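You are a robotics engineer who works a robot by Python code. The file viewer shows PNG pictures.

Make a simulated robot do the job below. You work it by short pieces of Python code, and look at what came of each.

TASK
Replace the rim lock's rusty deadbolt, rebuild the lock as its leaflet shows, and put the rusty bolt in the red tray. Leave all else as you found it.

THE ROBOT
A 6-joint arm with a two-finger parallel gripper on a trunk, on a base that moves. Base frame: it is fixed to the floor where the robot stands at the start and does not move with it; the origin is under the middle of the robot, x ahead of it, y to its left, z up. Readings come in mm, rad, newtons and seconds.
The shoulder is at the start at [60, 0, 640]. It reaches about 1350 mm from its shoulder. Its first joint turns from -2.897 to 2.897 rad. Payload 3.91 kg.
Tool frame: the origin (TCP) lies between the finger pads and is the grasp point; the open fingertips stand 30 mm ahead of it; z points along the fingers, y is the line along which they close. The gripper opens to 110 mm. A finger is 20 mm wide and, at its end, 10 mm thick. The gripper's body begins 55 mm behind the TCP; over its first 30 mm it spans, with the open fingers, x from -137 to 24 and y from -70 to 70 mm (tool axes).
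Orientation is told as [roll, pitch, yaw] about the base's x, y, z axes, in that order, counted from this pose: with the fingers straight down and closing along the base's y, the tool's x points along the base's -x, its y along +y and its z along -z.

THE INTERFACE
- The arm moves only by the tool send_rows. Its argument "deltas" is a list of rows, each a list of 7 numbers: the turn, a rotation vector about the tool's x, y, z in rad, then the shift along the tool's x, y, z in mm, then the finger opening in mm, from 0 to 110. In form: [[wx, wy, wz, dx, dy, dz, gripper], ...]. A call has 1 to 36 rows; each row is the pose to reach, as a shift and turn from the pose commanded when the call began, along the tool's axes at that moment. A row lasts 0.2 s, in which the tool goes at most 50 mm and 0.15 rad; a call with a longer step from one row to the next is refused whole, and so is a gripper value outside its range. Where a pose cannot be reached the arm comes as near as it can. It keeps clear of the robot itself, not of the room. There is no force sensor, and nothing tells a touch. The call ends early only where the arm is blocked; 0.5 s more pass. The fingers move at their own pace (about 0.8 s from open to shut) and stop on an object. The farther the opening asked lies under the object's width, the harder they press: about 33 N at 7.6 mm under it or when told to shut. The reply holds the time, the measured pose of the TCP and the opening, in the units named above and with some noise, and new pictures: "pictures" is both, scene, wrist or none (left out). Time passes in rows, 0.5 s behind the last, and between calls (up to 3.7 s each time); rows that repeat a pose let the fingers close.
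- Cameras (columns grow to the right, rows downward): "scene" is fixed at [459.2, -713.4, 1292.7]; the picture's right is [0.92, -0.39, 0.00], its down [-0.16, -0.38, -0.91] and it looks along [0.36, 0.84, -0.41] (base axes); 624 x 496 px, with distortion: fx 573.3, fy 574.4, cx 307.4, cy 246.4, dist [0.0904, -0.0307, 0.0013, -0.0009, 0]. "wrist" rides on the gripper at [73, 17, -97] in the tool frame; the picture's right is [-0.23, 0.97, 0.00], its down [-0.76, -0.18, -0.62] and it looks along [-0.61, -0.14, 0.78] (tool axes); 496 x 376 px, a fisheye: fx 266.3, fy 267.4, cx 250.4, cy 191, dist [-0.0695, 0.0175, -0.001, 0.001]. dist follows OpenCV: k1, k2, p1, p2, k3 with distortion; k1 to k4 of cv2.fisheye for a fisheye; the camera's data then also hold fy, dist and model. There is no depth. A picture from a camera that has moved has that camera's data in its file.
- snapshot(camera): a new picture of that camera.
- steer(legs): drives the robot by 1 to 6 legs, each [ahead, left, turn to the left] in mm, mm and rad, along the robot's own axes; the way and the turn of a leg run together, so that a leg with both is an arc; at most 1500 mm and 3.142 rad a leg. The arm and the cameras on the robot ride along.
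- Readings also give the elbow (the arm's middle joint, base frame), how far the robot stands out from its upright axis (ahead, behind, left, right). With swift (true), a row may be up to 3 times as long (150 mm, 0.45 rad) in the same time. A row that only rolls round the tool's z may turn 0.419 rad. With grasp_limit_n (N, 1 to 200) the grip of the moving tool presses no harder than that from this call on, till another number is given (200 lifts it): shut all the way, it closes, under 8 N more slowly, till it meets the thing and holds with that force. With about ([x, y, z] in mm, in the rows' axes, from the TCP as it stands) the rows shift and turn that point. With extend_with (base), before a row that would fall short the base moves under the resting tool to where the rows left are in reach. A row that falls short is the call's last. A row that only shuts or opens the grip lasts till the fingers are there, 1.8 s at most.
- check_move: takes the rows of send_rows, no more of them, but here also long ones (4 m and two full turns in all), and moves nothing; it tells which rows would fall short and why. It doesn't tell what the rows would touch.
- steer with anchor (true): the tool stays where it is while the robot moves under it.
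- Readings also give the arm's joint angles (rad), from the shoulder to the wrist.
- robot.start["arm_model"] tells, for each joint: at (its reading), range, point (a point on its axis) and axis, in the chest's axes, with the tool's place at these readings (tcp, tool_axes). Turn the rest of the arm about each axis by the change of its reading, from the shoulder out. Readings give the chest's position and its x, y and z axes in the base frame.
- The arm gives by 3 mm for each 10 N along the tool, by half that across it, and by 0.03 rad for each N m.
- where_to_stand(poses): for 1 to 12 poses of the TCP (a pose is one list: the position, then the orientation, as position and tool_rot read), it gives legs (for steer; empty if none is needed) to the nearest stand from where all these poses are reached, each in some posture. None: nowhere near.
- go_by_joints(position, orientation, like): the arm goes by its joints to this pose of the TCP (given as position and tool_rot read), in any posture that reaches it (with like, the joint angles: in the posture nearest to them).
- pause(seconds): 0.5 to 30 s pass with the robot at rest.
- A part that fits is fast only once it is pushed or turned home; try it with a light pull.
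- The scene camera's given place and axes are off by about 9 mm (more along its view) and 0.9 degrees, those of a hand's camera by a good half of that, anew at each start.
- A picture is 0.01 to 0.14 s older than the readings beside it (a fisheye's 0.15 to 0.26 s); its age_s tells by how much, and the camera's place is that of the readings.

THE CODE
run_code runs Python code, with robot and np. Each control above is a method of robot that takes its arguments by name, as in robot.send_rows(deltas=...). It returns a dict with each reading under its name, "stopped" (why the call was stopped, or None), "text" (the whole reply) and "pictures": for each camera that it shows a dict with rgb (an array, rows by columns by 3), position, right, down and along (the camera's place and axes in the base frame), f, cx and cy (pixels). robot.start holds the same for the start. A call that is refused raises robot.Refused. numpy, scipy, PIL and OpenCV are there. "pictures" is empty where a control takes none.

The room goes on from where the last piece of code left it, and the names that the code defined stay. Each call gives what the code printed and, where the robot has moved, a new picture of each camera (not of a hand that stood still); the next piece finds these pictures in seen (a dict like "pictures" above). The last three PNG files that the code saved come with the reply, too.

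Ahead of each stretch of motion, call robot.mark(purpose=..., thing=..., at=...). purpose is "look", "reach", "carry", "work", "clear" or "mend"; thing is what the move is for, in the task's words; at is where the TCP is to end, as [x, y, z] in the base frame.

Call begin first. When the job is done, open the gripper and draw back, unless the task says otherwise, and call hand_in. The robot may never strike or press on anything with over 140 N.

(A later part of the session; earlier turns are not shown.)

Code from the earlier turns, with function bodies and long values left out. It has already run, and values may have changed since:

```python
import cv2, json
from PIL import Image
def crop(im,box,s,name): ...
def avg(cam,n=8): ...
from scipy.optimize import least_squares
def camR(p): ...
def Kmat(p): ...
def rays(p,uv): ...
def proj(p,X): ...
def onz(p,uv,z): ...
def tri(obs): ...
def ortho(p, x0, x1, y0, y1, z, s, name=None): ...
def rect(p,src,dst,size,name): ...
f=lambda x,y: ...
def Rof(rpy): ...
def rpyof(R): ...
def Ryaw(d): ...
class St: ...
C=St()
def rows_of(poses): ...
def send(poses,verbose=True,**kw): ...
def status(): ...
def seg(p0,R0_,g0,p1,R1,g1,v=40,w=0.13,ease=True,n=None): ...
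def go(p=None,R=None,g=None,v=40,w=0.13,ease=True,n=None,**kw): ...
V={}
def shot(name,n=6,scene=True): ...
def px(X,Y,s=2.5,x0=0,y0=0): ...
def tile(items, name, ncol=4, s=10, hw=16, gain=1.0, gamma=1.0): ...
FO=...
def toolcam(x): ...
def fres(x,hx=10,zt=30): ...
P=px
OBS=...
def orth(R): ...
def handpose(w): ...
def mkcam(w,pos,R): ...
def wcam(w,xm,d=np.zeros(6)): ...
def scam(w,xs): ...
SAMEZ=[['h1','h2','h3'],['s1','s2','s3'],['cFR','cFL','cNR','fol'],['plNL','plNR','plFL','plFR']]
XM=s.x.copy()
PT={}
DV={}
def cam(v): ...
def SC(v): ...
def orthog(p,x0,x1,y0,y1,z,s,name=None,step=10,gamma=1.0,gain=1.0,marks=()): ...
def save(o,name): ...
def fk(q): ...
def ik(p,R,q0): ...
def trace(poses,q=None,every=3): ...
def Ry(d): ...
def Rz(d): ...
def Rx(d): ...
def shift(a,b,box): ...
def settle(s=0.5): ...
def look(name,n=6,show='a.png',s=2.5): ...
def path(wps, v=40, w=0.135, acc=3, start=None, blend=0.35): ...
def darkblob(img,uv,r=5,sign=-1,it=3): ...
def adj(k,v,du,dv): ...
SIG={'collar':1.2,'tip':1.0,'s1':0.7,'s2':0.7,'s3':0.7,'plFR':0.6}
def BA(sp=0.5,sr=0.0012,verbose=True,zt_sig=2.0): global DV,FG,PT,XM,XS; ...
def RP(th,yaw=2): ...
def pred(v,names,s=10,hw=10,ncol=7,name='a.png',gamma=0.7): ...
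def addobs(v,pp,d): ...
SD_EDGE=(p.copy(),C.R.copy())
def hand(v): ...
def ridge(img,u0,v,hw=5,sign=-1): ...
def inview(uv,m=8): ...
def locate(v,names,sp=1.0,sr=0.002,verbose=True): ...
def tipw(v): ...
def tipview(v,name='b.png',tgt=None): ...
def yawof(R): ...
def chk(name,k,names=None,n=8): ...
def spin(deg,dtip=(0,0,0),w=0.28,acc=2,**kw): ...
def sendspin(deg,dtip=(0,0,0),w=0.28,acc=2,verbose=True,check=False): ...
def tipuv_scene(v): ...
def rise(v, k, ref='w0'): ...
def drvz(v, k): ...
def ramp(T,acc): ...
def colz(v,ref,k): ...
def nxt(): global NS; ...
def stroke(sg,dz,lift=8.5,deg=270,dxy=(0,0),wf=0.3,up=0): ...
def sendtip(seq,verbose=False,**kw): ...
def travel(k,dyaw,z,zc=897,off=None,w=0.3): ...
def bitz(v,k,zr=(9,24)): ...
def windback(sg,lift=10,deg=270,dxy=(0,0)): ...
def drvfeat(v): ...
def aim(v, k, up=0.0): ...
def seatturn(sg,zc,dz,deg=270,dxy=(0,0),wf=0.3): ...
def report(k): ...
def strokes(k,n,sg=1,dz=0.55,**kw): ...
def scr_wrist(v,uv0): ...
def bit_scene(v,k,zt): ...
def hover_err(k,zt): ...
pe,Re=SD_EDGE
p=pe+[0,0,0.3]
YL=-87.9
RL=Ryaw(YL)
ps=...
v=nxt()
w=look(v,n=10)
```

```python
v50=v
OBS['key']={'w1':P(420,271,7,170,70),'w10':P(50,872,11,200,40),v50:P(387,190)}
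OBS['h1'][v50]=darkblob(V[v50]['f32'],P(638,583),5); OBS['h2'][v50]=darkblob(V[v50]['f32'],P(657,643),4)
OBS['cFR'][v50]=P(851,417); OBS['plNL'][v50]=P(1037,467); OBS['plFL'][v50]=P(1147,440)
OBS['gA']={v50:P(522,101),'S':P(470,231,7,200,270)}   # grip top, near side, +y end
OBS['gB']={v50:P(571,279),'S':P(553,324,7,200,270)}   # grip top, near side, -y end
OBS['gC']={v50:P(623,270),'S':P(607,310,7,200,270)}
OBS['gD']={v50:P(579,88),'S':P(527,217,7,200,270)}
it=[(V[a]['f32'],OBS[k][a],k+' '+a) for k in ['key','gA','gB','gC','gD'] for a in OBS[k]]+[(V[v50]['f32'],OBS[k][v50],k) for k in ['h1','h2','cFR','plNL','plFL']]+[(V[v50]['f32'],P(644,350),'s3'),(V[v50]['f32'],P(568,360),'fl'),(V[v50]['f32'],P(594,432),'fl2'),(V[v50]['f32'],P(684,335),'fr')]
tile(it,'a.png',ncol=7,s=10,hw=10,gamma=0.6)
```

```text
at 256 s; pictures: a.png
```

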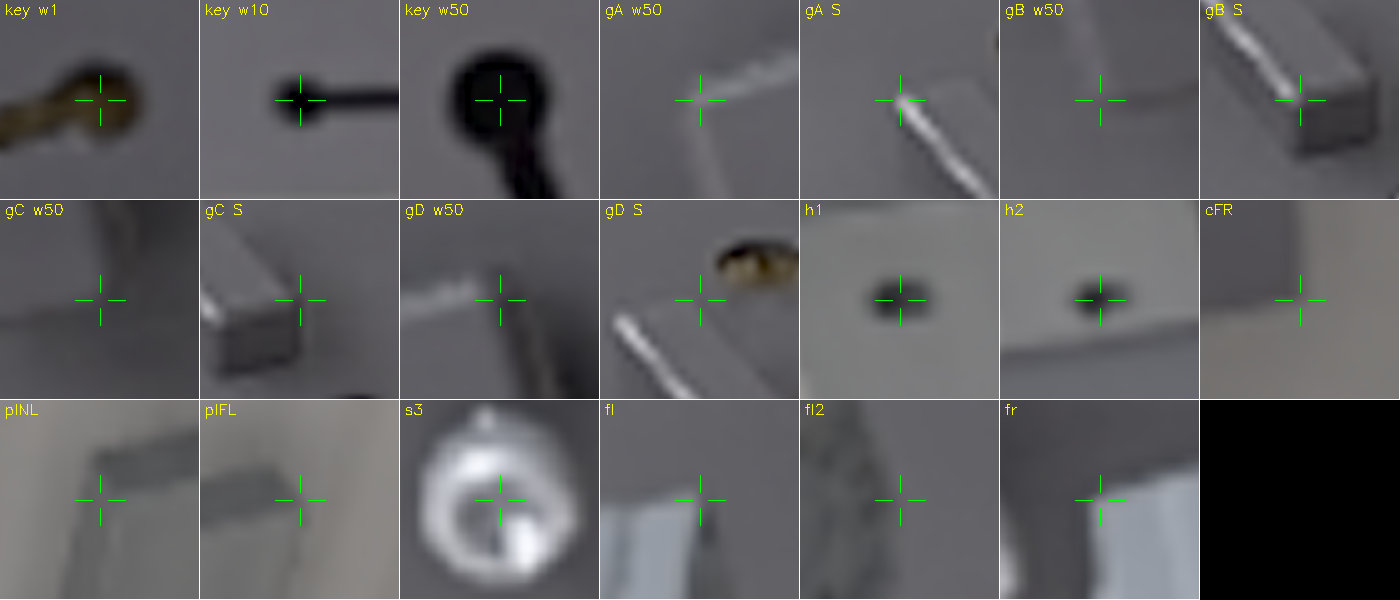

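```python
adj('gB',v50,0.7,0.7); adj('gC',v50,0.3,0.8); adj('gD',v50,-1.0,-1.2); adj('gA',v50,-0.5,-0.3); adj('plNL',v50,0.6,-0.8); adj('plFL',v50,0.6,0); adj('gD','S',-0.5,0.2)
for k in ['gA','gB','gC','gD','plNL']: SIG[k]=0.7
SAMEZ[2].append('key'); SAMEZ.append(['gA','gB','gC','gD'])
FO[v50]=[(568.5,359),(593,435),(683,334)]
BA()
print(fres(XM,*FG).reshape(-1,6))
hp,hR=hand(v50); print('hand',hp)
for z in (877,878.3): print(z,onz(cam(v50),np.add(P(644,350),(-0.2,1.3)),z), hR.T@(onz(cam(v50),np.add(P(644,350),(-0.2,1.3)),z)[0]-hp))
```

```text
mount [-4.36 -2.03  6.03] [2.59 1.33 7.35] sd [0.28 0.24 0.58] [1.4  1.8  1.21] finger [ 9.47 27.71] [0.1  0.54]
scene [3.46 4.38 7.28] [ 4.48 -4.02 -9.23]
SF [ 0.18 -0.6   0.14 -0.72 -0.31 -0.34 -0.84 -0.23  0.8   0.13 -0.32 -0.81]
w0 rms 0.11 [] (array([-0.17, -0.09, -0.08]), array([-0.04,  0.18, -0.14]))
w1 rms 0.37 [('collar', [0.9, 1.3])] (array([-1.45, -0.36,  1.59]), array([ 2.61, -1.21, -0.41]))
w10 rms 0.24 [] (array([ 0.11, -0.47,  0.14]), array([-0.83, -0.28,  0.05]))
w2 rms 0.37 [] (array([-0.39, -0.23,  1.2 ]), array([-0.01, -0.92,  0.49]))
w3 rms 0.46 [('plNL', [0.2, -1.2])] (array([-1.27,  5.87, -0.08]), array([-2.61,  0.6 ,  0.89]))
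w4b rms 0.31 [] (array([-1.56, -0.22, -0.51]), array([-0.27,  0.14,  0.32]))
w5 rms 0.08 [] (array([0.28, 0.05, 0.19]), array([ 0.11, -0.02, -0.18]))
w50 rms 0.21 [] (array([-0.58,  0.9 , -0.11]), array([ 0.08,  0.14, -0.16]))
w6 rms 0.09 [] (array([ 0.82, -0.09, -0.11]), array([-0.1 , -0.12, -0.54]))
w7 rms 0.19 [] (array([0.93, 0.84, 1.33]), array([ 0.71, -0.35, -0.32]))
w8 rms 0.21 [] (array([-0.09, -0.18,  0.03]), array([ 0.3 ,  0.08, -0.28]))
S rms 0.3 [('plNL', [-0.0, -1.2])] 
h1 [ 694.41 -184.61  852.63]; h2 [ 695.56 -220.61  852.61]; h3 [ 696.73 -256.59  852.63]; s1 [663.44  32.19 874.41]; s2 [749.23  35.26 874.39]; s3 [715.53 -79.91 874.37]; fol [734.47   8.53 871.3 ]; ring [642.46 153.7  848.53]; cFR [ 766.74 -112.11  871.33]; cFL [760.84  47.45 871.4 ]; cNR [ 657.68 -115.88  871.41]; plNL [ 853.99 -164.82  847.09]; plNR [ 858.73 -273.16  847.09]; plFL [ 913.95 -162.14  847.29]; plFR [ 917.87 -271.23  847.25]; collar [ 823.14 -370.32  851.21]; tip [ 720.99 -372.08  845.91]; tip2 [ 784.79 -332.61  846.39]; key [666.02 -27.97 871.4 ]; gA [703.12 -16.   882.15]; gB [704.31 -57.64 882.16]; gC [715.47 -57.86 882.18]; gD [714.55 -15.57 882.16]; 
[[ 0.48 -0.05  0.04  0.62 -0.32  0.02]
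 [ 0.47 -0.11 -0.2   0.61 -0.45 -0.24]
 [ 0.56 -0.05  0.14  0.31 -0.47  0.09]
 [-0.06 -0.07  0.43 -0.1  -0.67 -0.1 ]
 [ 1.3   0.09  1.22 -0.4  -1.02  0.84]]
hand [714.08 -77.78 924.83]
877 [[715.38 -80.87 877.  ]] [-3.05  1.19 47.84]
878.3 [[715.48 -80.19 878.3 ]] [-2.38  1.32 46.53]
at 256 s; pictures: none, as the robot has not moved
```

```python
p=np.array([717.2,-80.0,899.3])
send(path([(p+[0,0,8],RL,19),(p,RL,18)],v=15,acc=2))
v=nxt(); w=look(v,n=8,show=None)
def zoomf(v,name='a.png',c=(256,160),hw=50,s=6,extra=None):
    w=V[v]; hp,hR=hand(v); S=SC(v); us=proj(S,hp+hR@np.array([0,0,27.7]))[0]
    A=[]
    tile([(w['f32'],c,v,proj(toolcam(XM),[[0,0,27.7],[0,0,24]]))],'/tmp/_1.png',ncol=1,s=s,hw=hw,gamma=0.7); tile([(S['f32'],tuple(us),'scene')],'/tmp/_2.png',ncol=1,s=s*2,hw=hw//2,gamma=0.7)
    a,b=[np.array(Image.open(f)) for f in ('/tmp/_1.png','/tmp/_2.png')]; save(np.hstack([a,b]),name)
zoomf(v)
```

```text
t 257.8 cmd [717.2 -80.  899.3] err [-0.3  0.4  1.3] rerr(mrad) [-0.1  3.   3.1] w 18.3 q [0.122, 0.127, 0.0, 1.735, 0.0, 1.279, 1.41]
w51 hand [716.02 -81.96 901.08] -cmd [-1.18 -1.96  1.78] rot [0.5 1.5 4.2] read-cmd [-0.6  0.1  1.3] w 18.3
at 258 s; pictures: scene, wrist, _1.png, _2.png, a.png
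```

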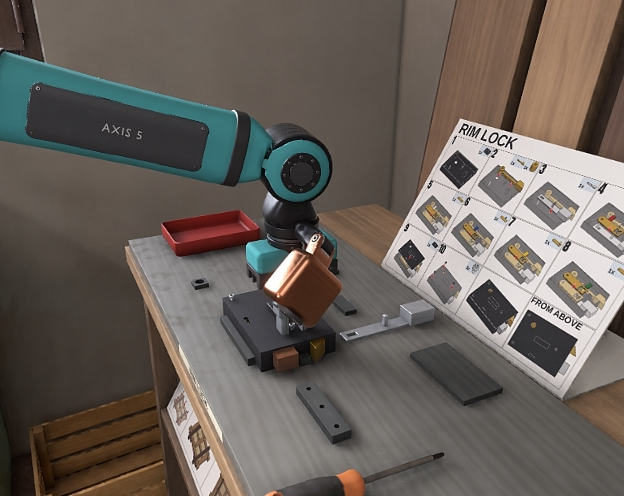

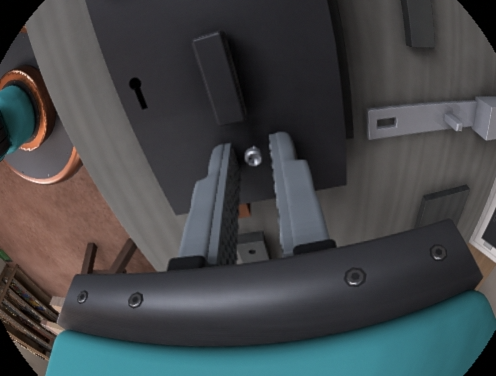

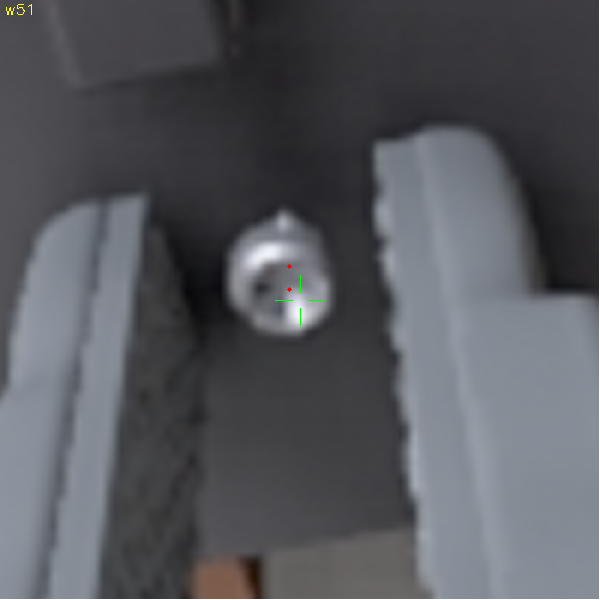

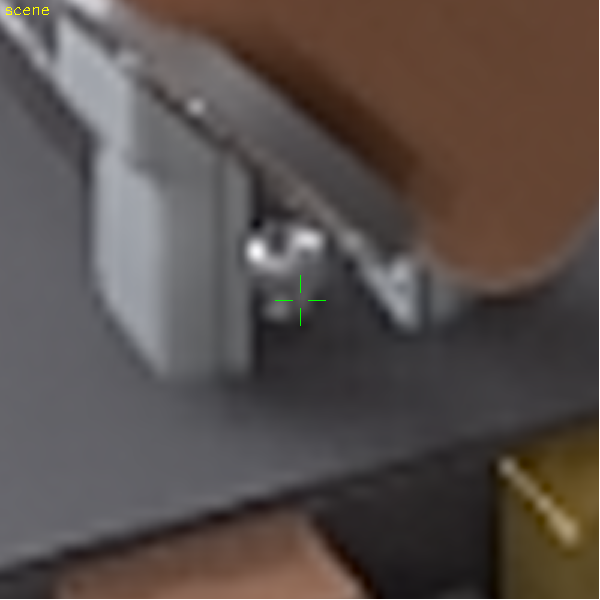

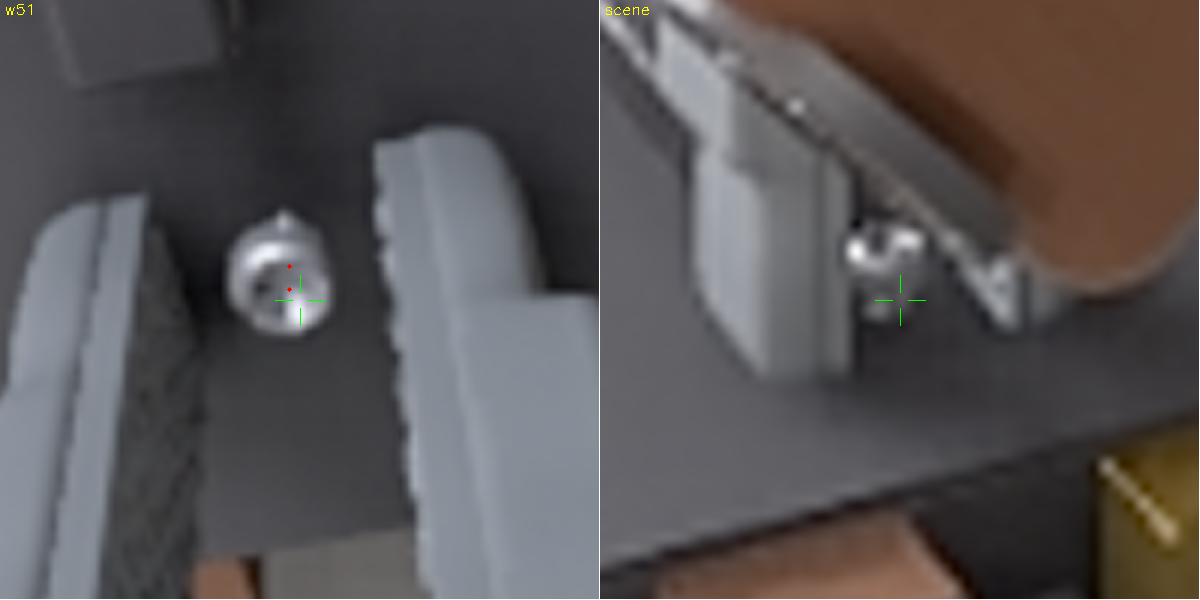

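```python
def tile_arr(items,ncol=4,s=10,hw=16,gain=1.0,gamma=1.0):
    T=[]
    for it in items:
        img,(u,v),lab=it[:3]
        n=int(2*hw*s); U,Vv=np.meshgrid(u+(np.arange(n)-n/2+.5)/s,v+(np.arange(n)-n/2+.5)/s)
        c=cv2.remap(np.float32(img),U.astype(np.float32),Vv.astype(np.float32),cv2.INTER_CUBIC)
        c=np.ascontiguousarray((255*np.clip(c*gain/255,0,1)**gamma).astype(np.uint8))
        if len(it)>3:
            for (a,b) in it[3]: cv2.circle(c,(int(round((a-u)*s+n/2-.5)),int(round((b-v)*s+n/2-.5))),2,(255,0,0),-1)
        cv2.putText(c,lab,(4,14),cv2.FONT_HERSHEY_SIMPLEX,0.5,(255,255,0),1); c[-1]=255; c[:,-1]=255; T.append(c)
    return np.hstack(T)
def zoomf(v,name='a.png',c=(256,160),hw=50,s=6,pts=None):
    w=V[v]; hp,hR=hand(v); S=SC(v); us=proj(S,hp+hR@np.array([0,0,27.7]))[0]
    m=proj(toolcam(XM),[[0,0,27.7],[0,0,24]]) if pts is None else proj(cam(v),pts)
    a=tile_arr([(w['f32'],c,v,m)],s=s,hw=hw,gamma=0.7); b=tile_arr([(S['f32'],tuple(us),'scene')+(() if pts is None else (proj(S,pts),))],s=s*2,hw=hw//2,gamma=0.7)
    save(np.hstack([a,b]),name)
robot.mark(purpose='carry',thing='cover screw 3',at=[696,-184,880])
p=C.p+[-0.5,0.3,0]
send([(p,RL,14),(p,RL,0)],grasp_limit_n=12)
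v=nxt(); shot(v,6); vg=v
send(seg(C.p,RL,0,p+[0,0,4],RL,0,n=2))
v=nxt(); look(v,show=None); zoomf(v); zoomf(vg,'b.png')
```

```text
t 259.5 cmd [716.7 -79.7 899.3] err [-0.9 -1.   2. ] rerr(mrad) [0.9 2.  5.1] w 8.0 q [0.122, 0.126, 0.0, 1.737, 0.002, 1.278, 1.408]
t 260.3 cmd [716.7 -79.7 903.3] err [-0.5 -1.6  0.1] rerr(mrad) [0.9 2.  5.1] w 7.9 q [0.122, 0.126, 0.0, 1.733, 0.002, 1.283, 1.408]
w53 hand [717.28 -81.33 904.06] -cmd [ 0.58 -1.63  0.76] rot [-0.3  2.4  3.4] read-cmd [-0.5 -1.6  0.1] w 7.9
at 261 s; pictures: scene, wrist, a.png, b.png
```

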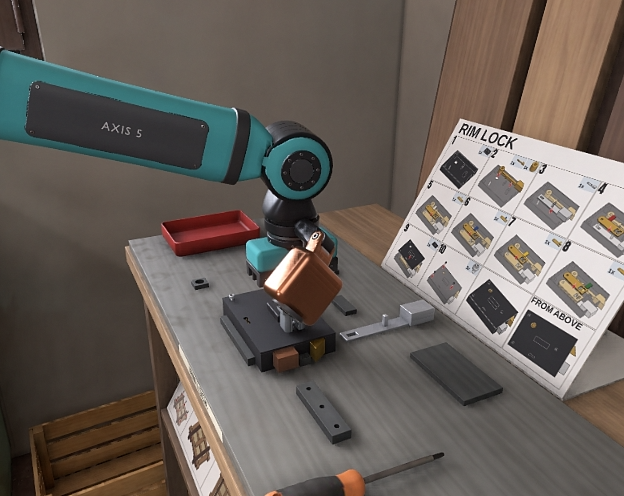

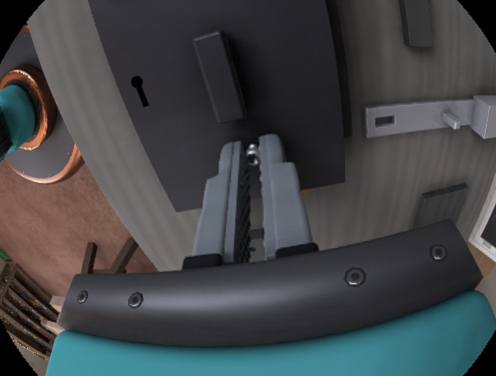

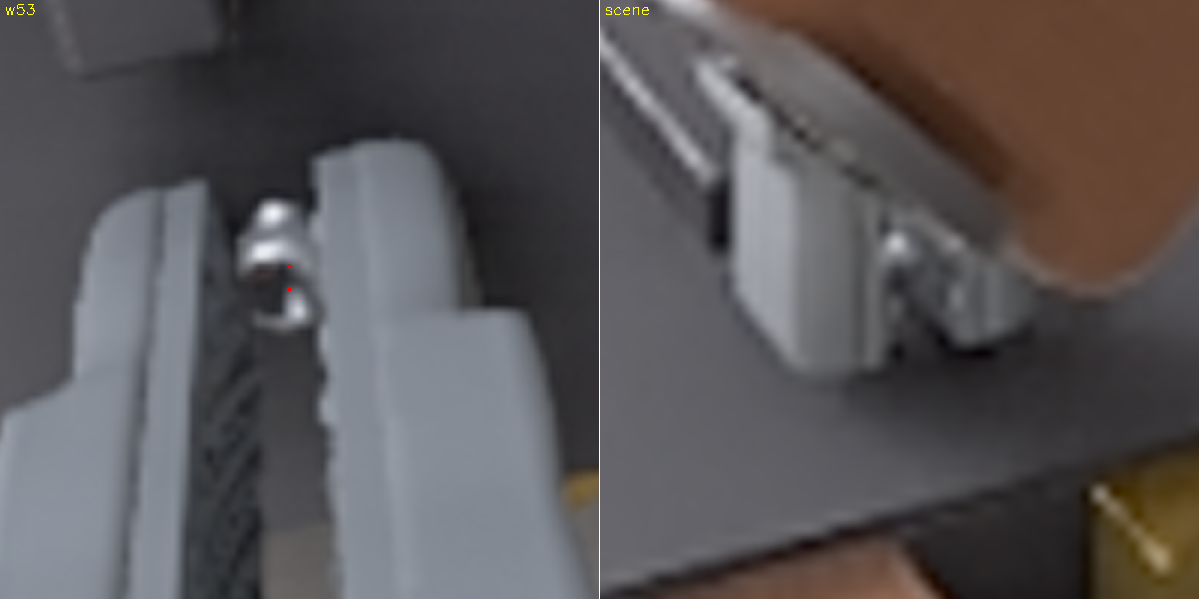

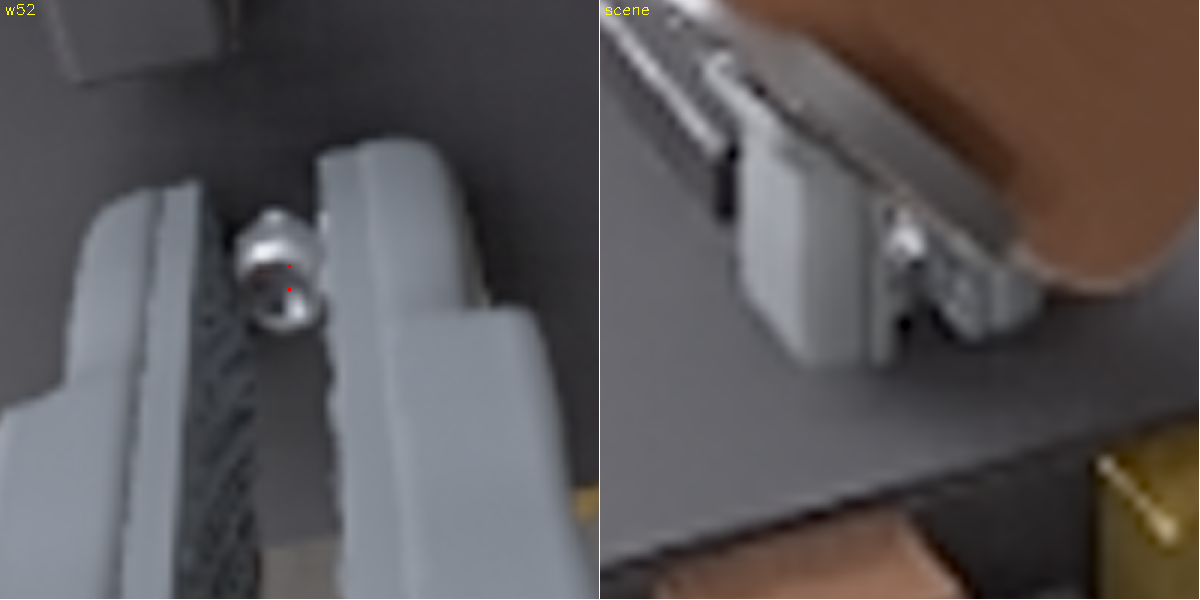

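```python
send(path([(C.p+[0,0,18],RL,0),([698,-170,921],RL,0),([695.5,-184,895],RL,0)],v=30,acc=2))
v=nxt(); look(v,n=10,show='b.png'); zoomf(v,pts=[PT['h1']])
```

```text
t 263.3 cmd [ 695.5 -184.   895. ] err [-0.8 -1.5  1.9] rerr(mrad) [0.9 2.  5.1] w 7.9 q [0.286, 0.129, 0.0, 1.74, 0.002, 1.272, 1.244]
w54 hand [ 695.49 -187.59  897.89] -cmd [-0.01 -3.59  2.89] rot [-0.7  2.3  4.7] read-cmd [-0.8 -1.4  1.9] w 7.9
at 264 s; pictures: scene, wrist, b.png, a.png
```

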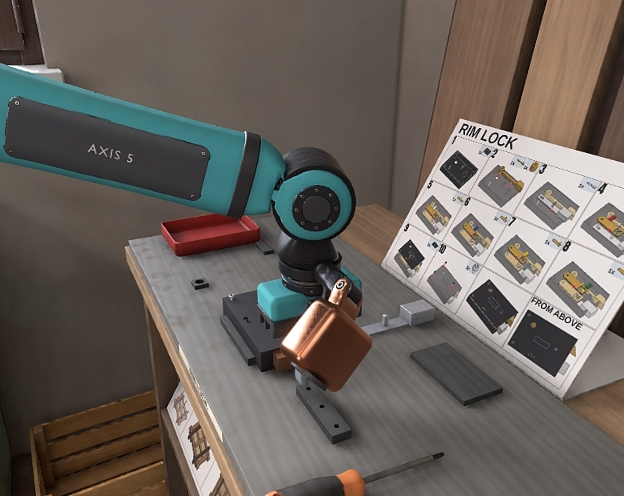

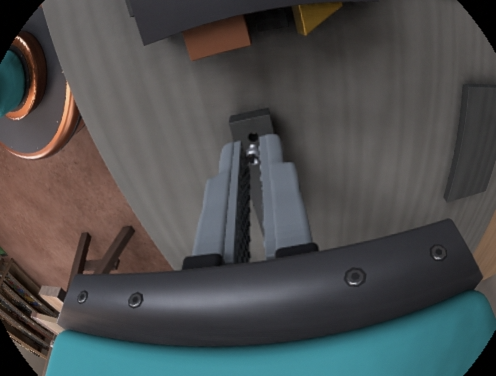

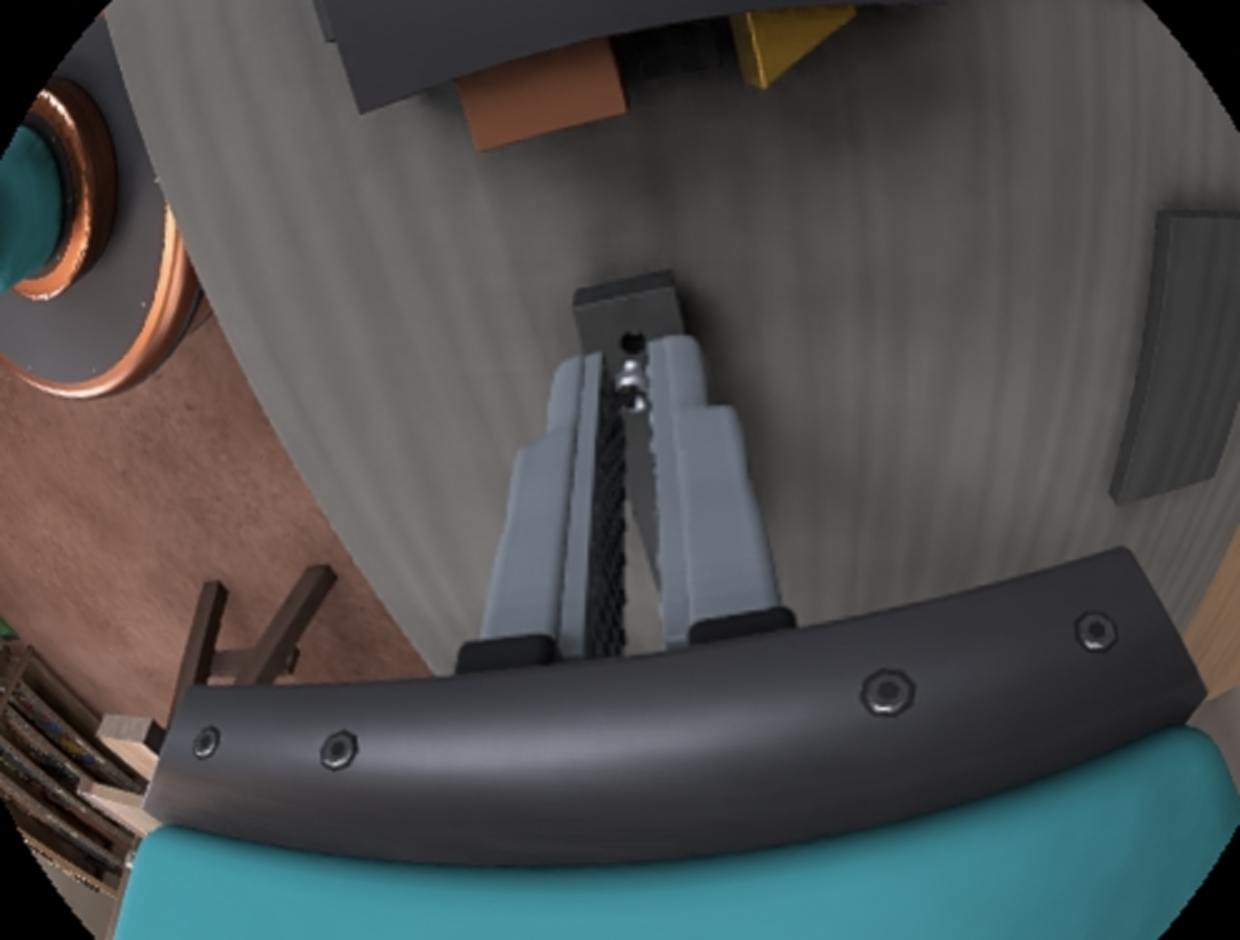

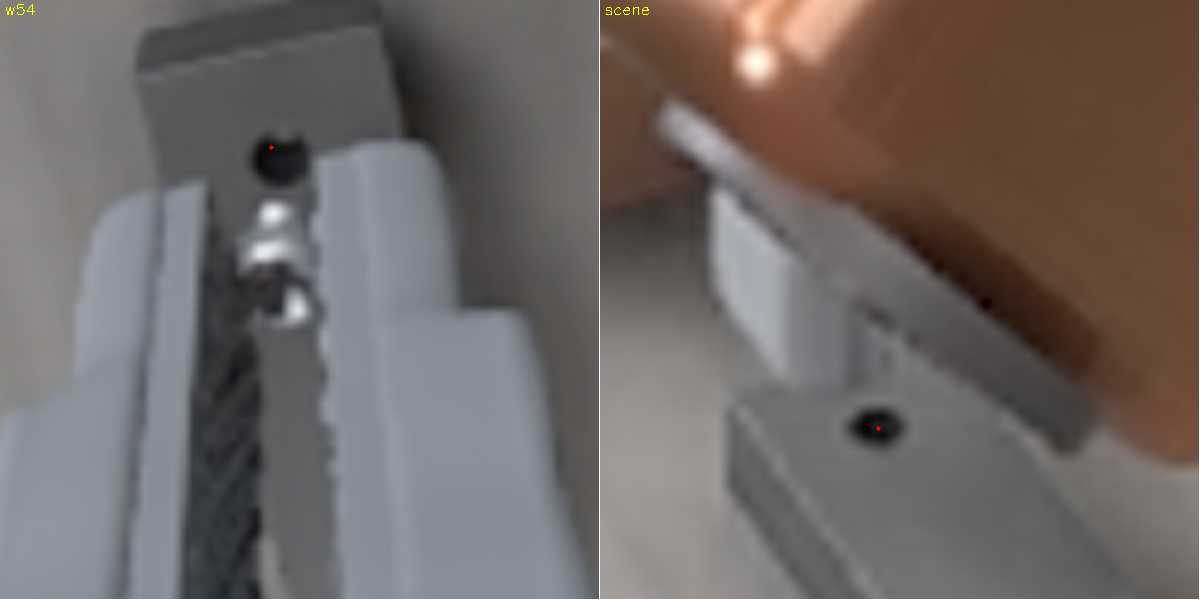

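```python
def inhand(uv,z): return onz(toolcam(XM),uv,z)[0]
def Z6(X,Y,c=(256,160),s=6,hw=50): return (c[0]+(X-(hw*s-.5))/s,c[1]+(Y-(hw*s-.5))/s)
def handz(v): return 0.5*(handpose(V[v])[0][2]+V[v]['read'][0][2]+0.5)
hole=darkblob(V[v]['f32'],Z6(280,160),6); hz=handz(v); print(hole,hz)
H=inhand(hole,hz-852.6); top=inhand(Z6(279,287),23.5); tip=inhand(Z6(274.5,222),34.5); print(H,top,tip)
d=RL@(H-tip); print(d)
send(seg(C.p,RL,0,C.p+d+[0,0,2.5],RL,0,n=3))
v=nxt(); look(v,n=10,show=None); zoomf(v,c=(254,150),hw=24,s=12)
```

```text
(252.6046340016262, 136.90982766522058) 897.6429868935086
[ 1.57 -0.43 45.04] [ 0.66 -0.75 23.5 ] [ 0.87 -1.07 34.5 ]
[  0.61   0.72 -10.54]
t 264.8 cmd [ 696.11 -183.28  886.96] err [ 0.69 -1.42  1.34] rerr(mrad) [0.9 2.  5.1] w 7.9 q [0.281, 0.133, 0.0, 1.752, 0.002, 1.255, 1.25]
w55 hand [ 695.03 -185.29  887.82] -cmd [-1.08 -2.01  0.86] rot [0.3 3.1 5. ] read-cmd [ 0.69 -1.42  1.24] w 7.9
at 265 s; pictures: scene, wrist, a.png
```

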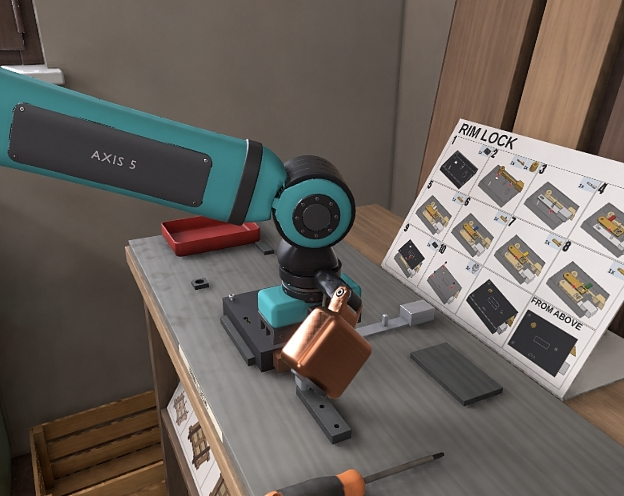

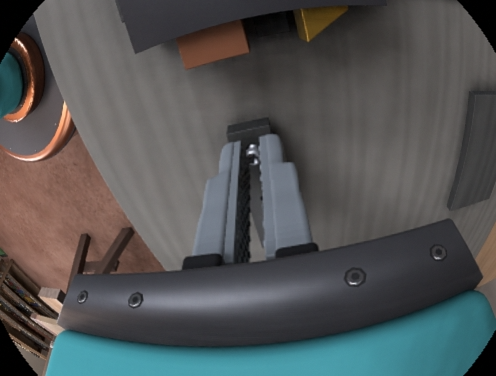

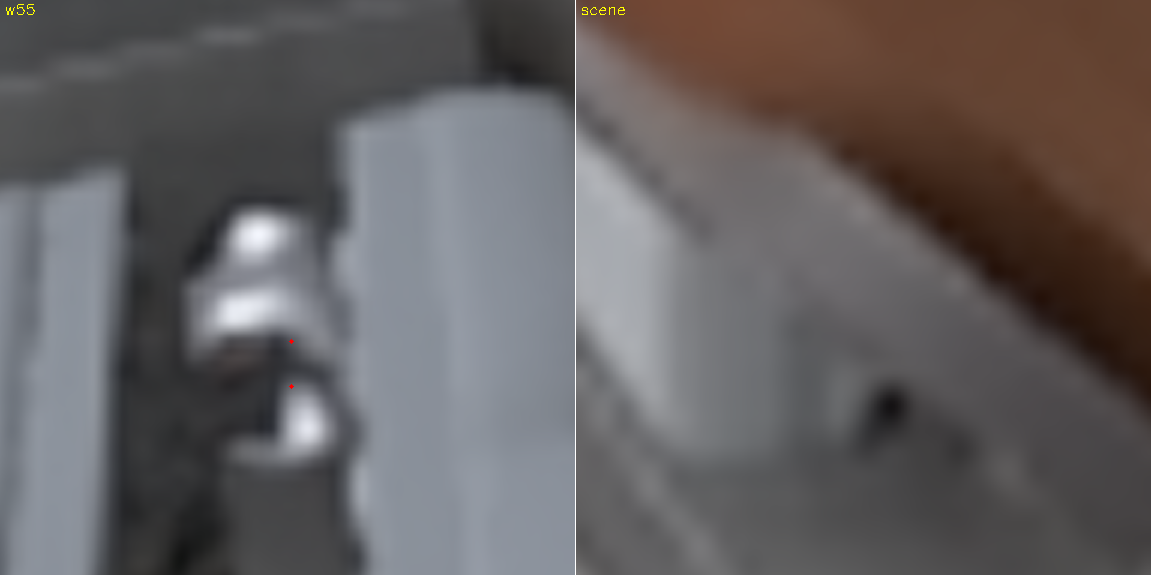

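```python
def patch(c,X,half,s=4):
    n=int(2*half*s); a=(np.arange(n)-(n-1)/2)/s; XX,YY=np.meshgrid(X[0]+a,X[1]+a)
    uv=proj(c,np.c_[XX.ravel(),YY.ravel(),np.full(XX.size,X[2])]).reshape(n,n,2).astype(np.float32)
    return cv2.remap(np.float32(c['f32']),uv[...,0],uv[...,1],cv2.INTER_CUBIC)
def match(cref,c,X,half=5,search=4,s=4,ch=None):
    A=patch(cref,X,half,s); B=patch(c,X,half+search,s)
    if ch is not None: A=A@np.float32(ch); B=B@np.float32(ch)
    m=cv2.matchTemplate(B,A,cv2.TM_CCOEFF_NORMED); _,sc,_,(i,j)=cv2.minMaxLoc(m)
    if 0<i<m.shape[1]-1 and 0<j<m.shape[0]-1:
        i2=i+0.5*(m[j,i-1]-m[j,i+1])/(m[j,i-1]-2*m[j,i]+m[j,i+1]); j2=j+0.5*(m[j-1,i]-m[j+1,i])/(m[j-1,i]-2*m[j,i]+m[j+1,i])
    else: return None,0
    d=np.array([i2/s-search,j2/s-search,0]); return proj(c,np.array(X)+d)[0],sc
def register(v,refs,half=5,search=4,sp=1.2,sr=0.0015,verbose=True,extra=(),minsc=0.8):
    # refs: list of (reference view, 3D point)
    w=V[v]; hp=handpose(w)[0]; mid=0.5*(w['read'][0]+[-0.5,-1.1,0.4]-hp); d0=np.r_[mid,0,0,0]; c=wcam(w,XM,d0); obs=list(extra); tag=['x']*len(obs)
    for i,(r,X) in enumerate(refs):
        if not inview(proj(c,X)[0],5): continue
        uv,sc=match(cam(r),c,X,half,search)
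        if sc>minsc: obs.append((np.array(X,float),uv)); tag.append(i)
    def f(d):
        c=wcam(w,XM,d); return np.r_[((proj(c,[o[0] for o in obs])-np.array([o[1] for o in obs]))/0.3).ravel(),(d[:3]-mid)/sp,d[3:]/sr]
    so=least_squares(f,d0,loss='soft_l1'); DV[v]=so.x
    if verbose: print('register',v,so.x[:3],so.x[3:]*1e3,{t:(so.fun[2*i:2*i+2]*0.3).round(1).tolist() for i,t in enumerate(tag)},'hand',hand(v)[0],'-cmd',hand(v)[0]-w['cmd'][0])
v54='w54'
register(v54,[(v50,PT['plNL']),('w4b',PT['plNR'])],extra=[(PT['h1'],np.array(hole)),(PT['cNR'],np.array(P(361,113)))])
c=cam(v54)
BLK=[onz(c,Z6(137,75),852.6)[0],onz(c,Z6(381,25),852.6)[0]]; RB=[onz(c,P(479,152),867)[0],onz(c,P(627,112),867)[0]]; print(BLK,RB)
register(v,[(v54,X) for X in BLK+RB+[PT['cNR'],PT['plNL'],PT['plNR']]],half=4)
hp,hR=hand(v); print('hole in hand',hR.T@(PT['h1']-hp),'tip',tip); hp4,hR4=hand(v54); print(hR4.T@(PT['h1']-hp4))
```

```text
register w54 [-0.38  1.79  0.24] [-0.17 -0.   -0.55] {'x': [0.0, -0.2]} hand [ 695.11 -185.8   898.13] -cmd [-0.39 -1.8   3.13]
[array([ 683.27, -172.99,  852.6 ]), array([ 706.35, -172.37,  852.6 ])] [array([ 676.07, -131.22,  867.  ]), array([ 704.18, -130.05,  867.  ])]
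register w55 [1.17 1.5  1.13] [-1.07 -0.07 -0.42] {0: [-0.2, 0.1], 1: [0.2, 0.1], 2: [-0.1, 0.0], 3: [-0.0, -0.2], 4: [0.2, -0.2], 5: [-0.2, -0.0], 6: [0.2, 0.1]} hand [ 696.2  -183.8   888.95] -cmd [ 0.09 -0.52  1.99]
hole in hand [-0.71 -1.71 36.33] tip [ 0.87 -1.07 34.5 ]
[ 1.26 -0.55 45.5 ]
at 265 s; pictures: none, as the robot has not moved
```

```python
REF_BLK=[(v54,X) for X in BLK+RB+[PT['cNR'],PT['plNL'],PT['plNR']]]
def nudge(d,n=2,g=None):
    send(seg(C.p,C.R,C.g,C.p+np.array(d,float),C.R,C.g if g is None else g,n=n),verbose=False)
def relook(refs,tgt,tip,half=4,**kw):
    v=nxt(); settle(); shot(v,8); register(v,refs,half=half,**kw); hp,hR=hand(v); e=np.array(tgt)-(hp+hR@tip); print('  target - tip',e,'read-cmd',np.array(C.last['position'])-C.p,'w',C.last['gripper_width']); return v,e
nudge([-0.6,-1.4,-0.8]); v,e=relook(REF_BLK,PT['h1'],tip); zoomf(v,c=(254,150),hw=24,s=12)
```

```text
register w56 [-1.18  1.5   0.88] [-0.44 -0.69 -0.48] {0: [-0.1, -0.1], 1: [0.1, 0.6], 2: [0.0, -0.1], 3: [-0.2, -0.1], 4: [0.2, -0.0], 5: [0.1, 0.1], 6: [0.0, 0.0]} hand [ 694.93 -185.37  887.99] -cmd [-0.58 -0.69  1.83]
  target - tip [ 0.68 -0.06 -0.86] read-cmd [-1.51 -0.42  1.04] w 7.9
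at 267 s; pictures: scene, wrist, a.png
```

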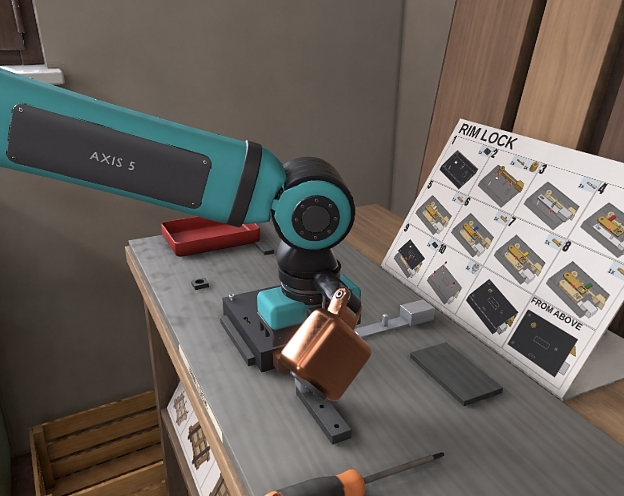

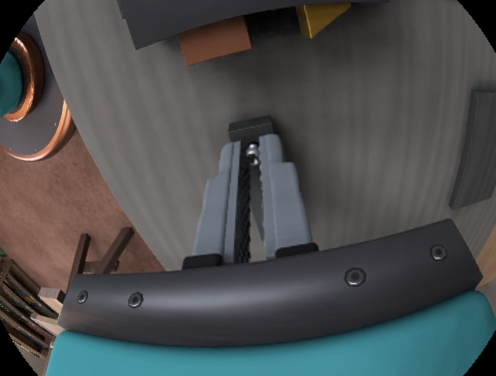

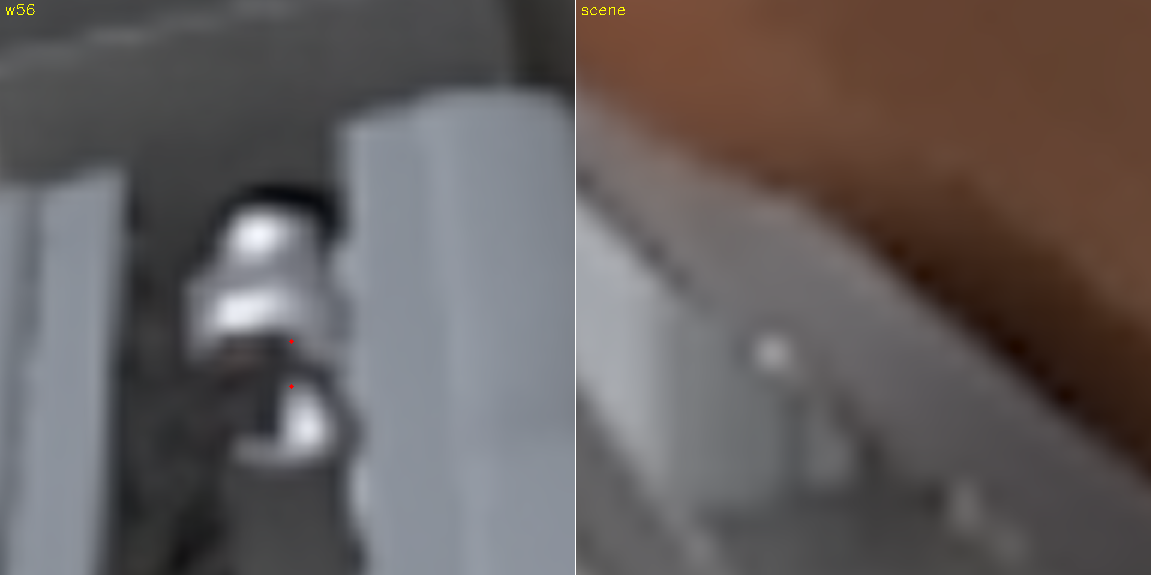

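```python
send([(C.p+[0.4,0,-0.6],RL,0),(C.p+[0.4,0,-2.5],RL,0),(C.p+[0.4,0,-4.5],RL,0),(C.p+[0.4,0,-5.8],RL,0)],verbose=False)
v,e=relook(REF_BLK,PT['h1'],tip); zoomf(v,c=(254,150),hw=24,s=12)
```

```text
register w57 [-0.82  1.92  1.59] [-1.28 -0.07 -0.25] {0: [-0.1, 0.2], 1: [0.2, 0.4], 2: [-0.1, -0.0], 3: [-0.3, -0.2], 4: [0.4, -0.2], 5: [-0.1, -0.1], 6: [0.0, 0.1]} hand [ 695.12 -185.55  883.11] -cmd [-0.79 -0.87  2.76]
  target - tip [0.47 0.1  4.01] read-cmd [-0.51 -1.52  0.94] w 7.9
at 268 s; pictures: scene, wrist, a.png
```

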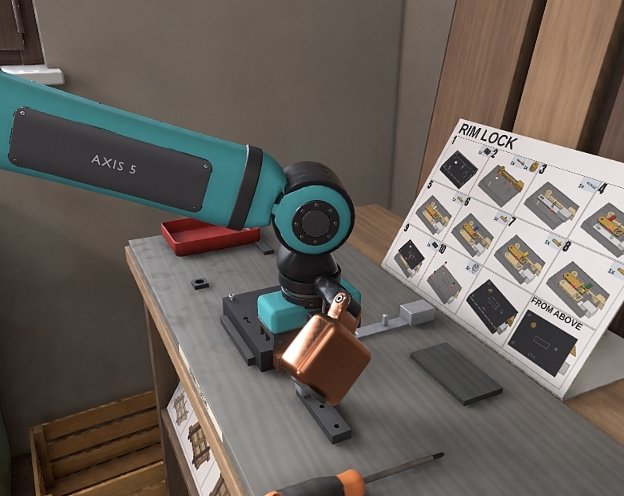

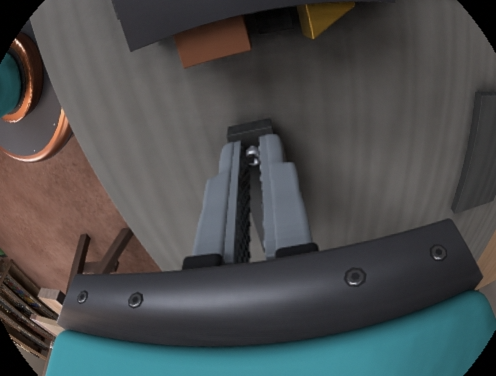

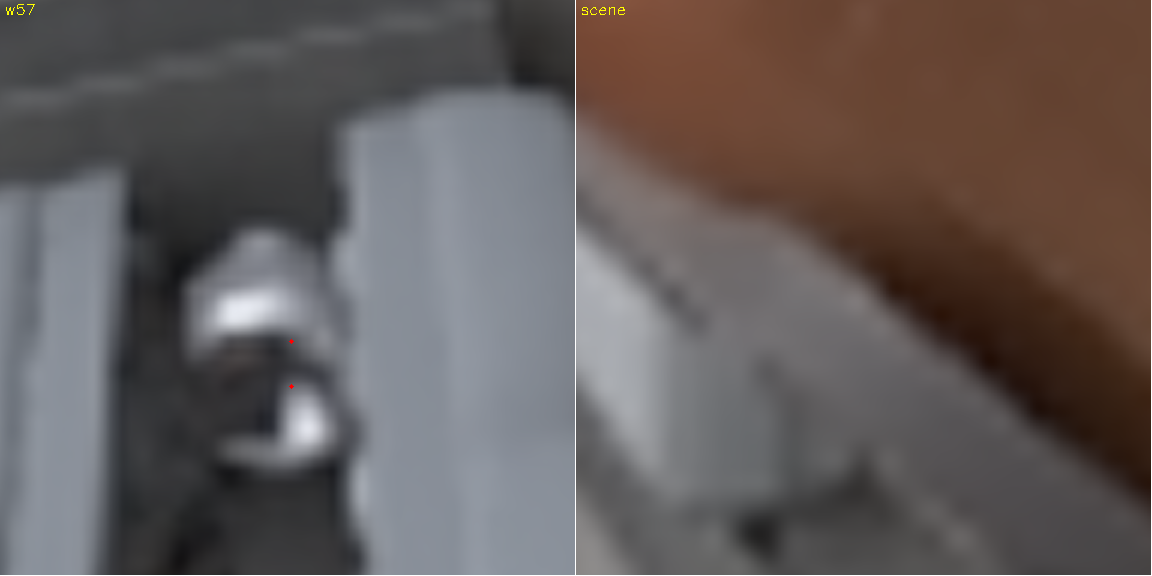

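```python
robot.mark(purpose='clear',thing='cover screw 3',at=[696,-185,900])
p=C.p+[0,0,-1.0]; send([(p,RL,0),(p,RL,18)],verbose=False)
v,e=relook(REF_BLK,PT['h1'],tip); zoomf(v,c=(254,150),hw=24,s=12); v_s3rest=v
```

```text
register w58 [-0.85  1.93  1.63] [-0.77  0.2  -0.51] {0: [-0.2, 0.2], 1: [0.5, 1.4], 2: [-0.0, 0.0], 3: [-0.4, -0.3], 4: [0.2, -0.3], 5: [-0.2, 0.1], 6: [0.1, -0.1]} hand [ 695.33 -185.18  883.09] -cmd [-0.58 -0.5   3.74]
  target - tip [ 0.29 -0.27  4.03] read-cmd [-0.31 -1.02  1.94] w 18.1
at 269 s; pictures: scene, wrist, a.png
```

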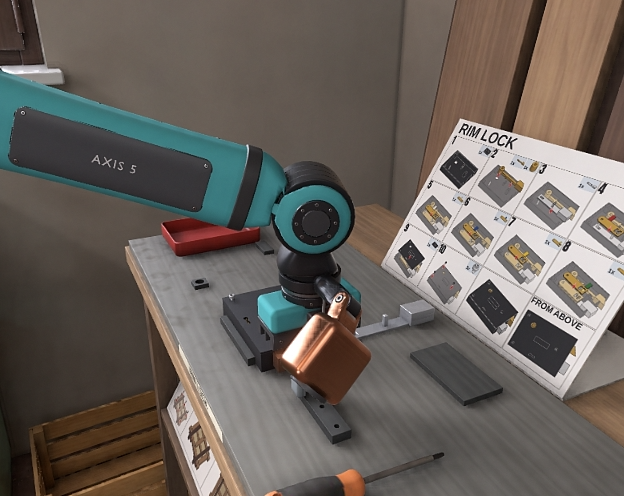

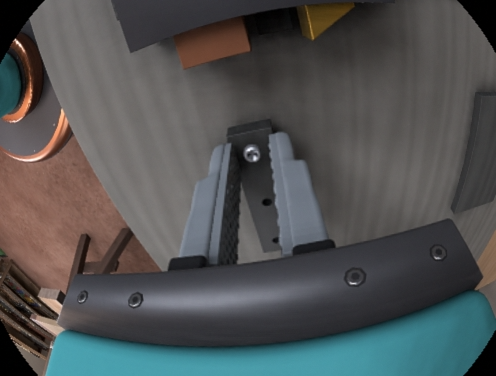

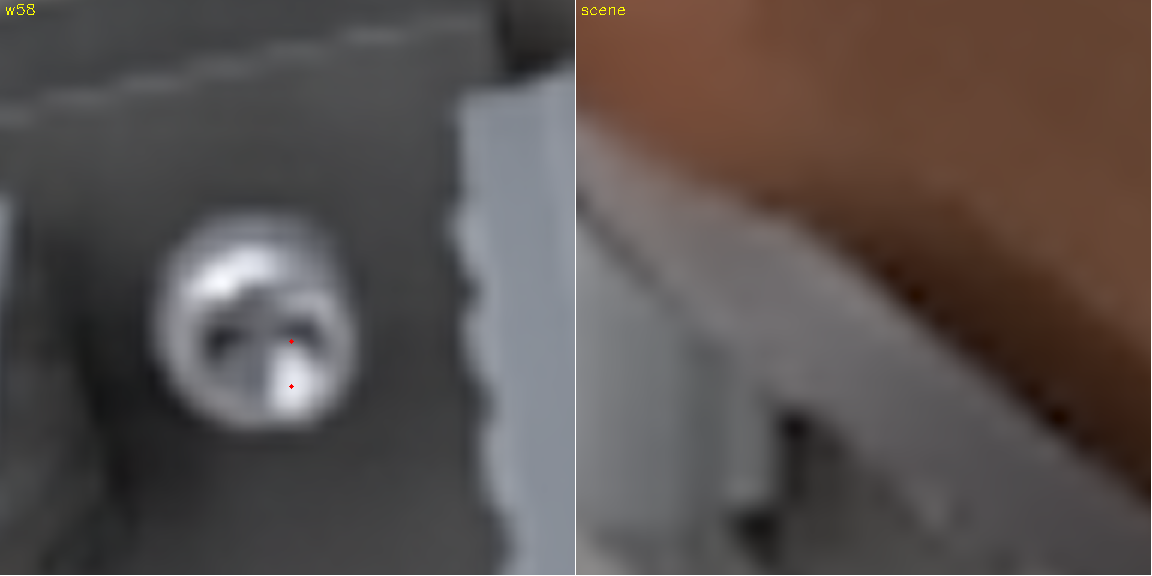

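```python
robot.mark(purpose='reach',thing='cover screw 2',at=[751,36,899])
send(path([(C.p+[0,0,25],RL,18),([702,-150,922],RL,18),([745,20,922],RL,18),([750.8,35.5,910],RL,18)],v=40,acc=2))
v=nxt(); look(v,n=8,show='b.png')
def screw_top(v,X):
    # bright head near the predicted place: returns the pixel of the top's centre
    w=V[v]; c=cam(v); uv=proj(c,X)[0]; g=w['f32'].mean(2); u0,v0=int(round(uv[0])),int(round(uv[1])); R_=15
    a=g[v0-R_:v0+R_+1,u0-R_:u0+R_+1]; up=cv2.resize(a,None,fx=8,fy=8,interpolation=cv2.INTER_CUBIC)
    bg=np.percentile(up,30); mask=(up>bg+0.22*(up.max()-bg)).astype(np.uint8); mask=cv2.morphologyEx(mask,cv2.MORPH_CLOSE,np.ones((17,17),np.uint8))
    n,lab,st,ce=cv2.connectedComponentsWithStats(mask); i=1+np.argmin([np.hypot(*(ce[j]-8*R_))+(1e3 if st[j,4]<3000 else 0) for j in range(1,n)])
    x,y,ww,hh=st[i,:4]; return np.array([u0-R_+(x+ww/2)/8-.5,v0-R_+(y+hh)/8-.5-ww/16*0.87]),ww/8
for a,X in [(v50,PT['s3']+[0,0,4]),('w51',PT['s3']+[0,0,4]),(v,PT['s2']+[0,0,4])]:
    uv,ww=screw_top(a,X); print(a,uv,ww,inhand(uv,handz(a)-878.3))
zoomf(v,pts=[PT['s2']+[0,0,4]])
```

```text
t 272.1 cmd [750.8  35.5 910. ] err [ 1.9 -0.9  0.5] rerr(mrad) [-1.1  2.   5.1] w 17.9 q [-0.051, 0.176, 0.0, 1.656, 0.0, 1.309, 1.583]
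w59 hand [752.39  35.68 910.66] -cmd [1.59 0.18 0.66] rot [1.1 2.4 5. ] read-cmd [ 1.9 -1.   0.5] w 17.9
w50 [257.12 141.24] 15.25 [-2.38  1.33 46.22]
w51 [252.69 158.39] 16.625 [ 0.8  -0.66 22.79]
w59 [248.44 150.51] 14.625 [ 0.32 -3.06 32.53]
at 273 s; pictures: scene, wrist, b.png, a.png
```

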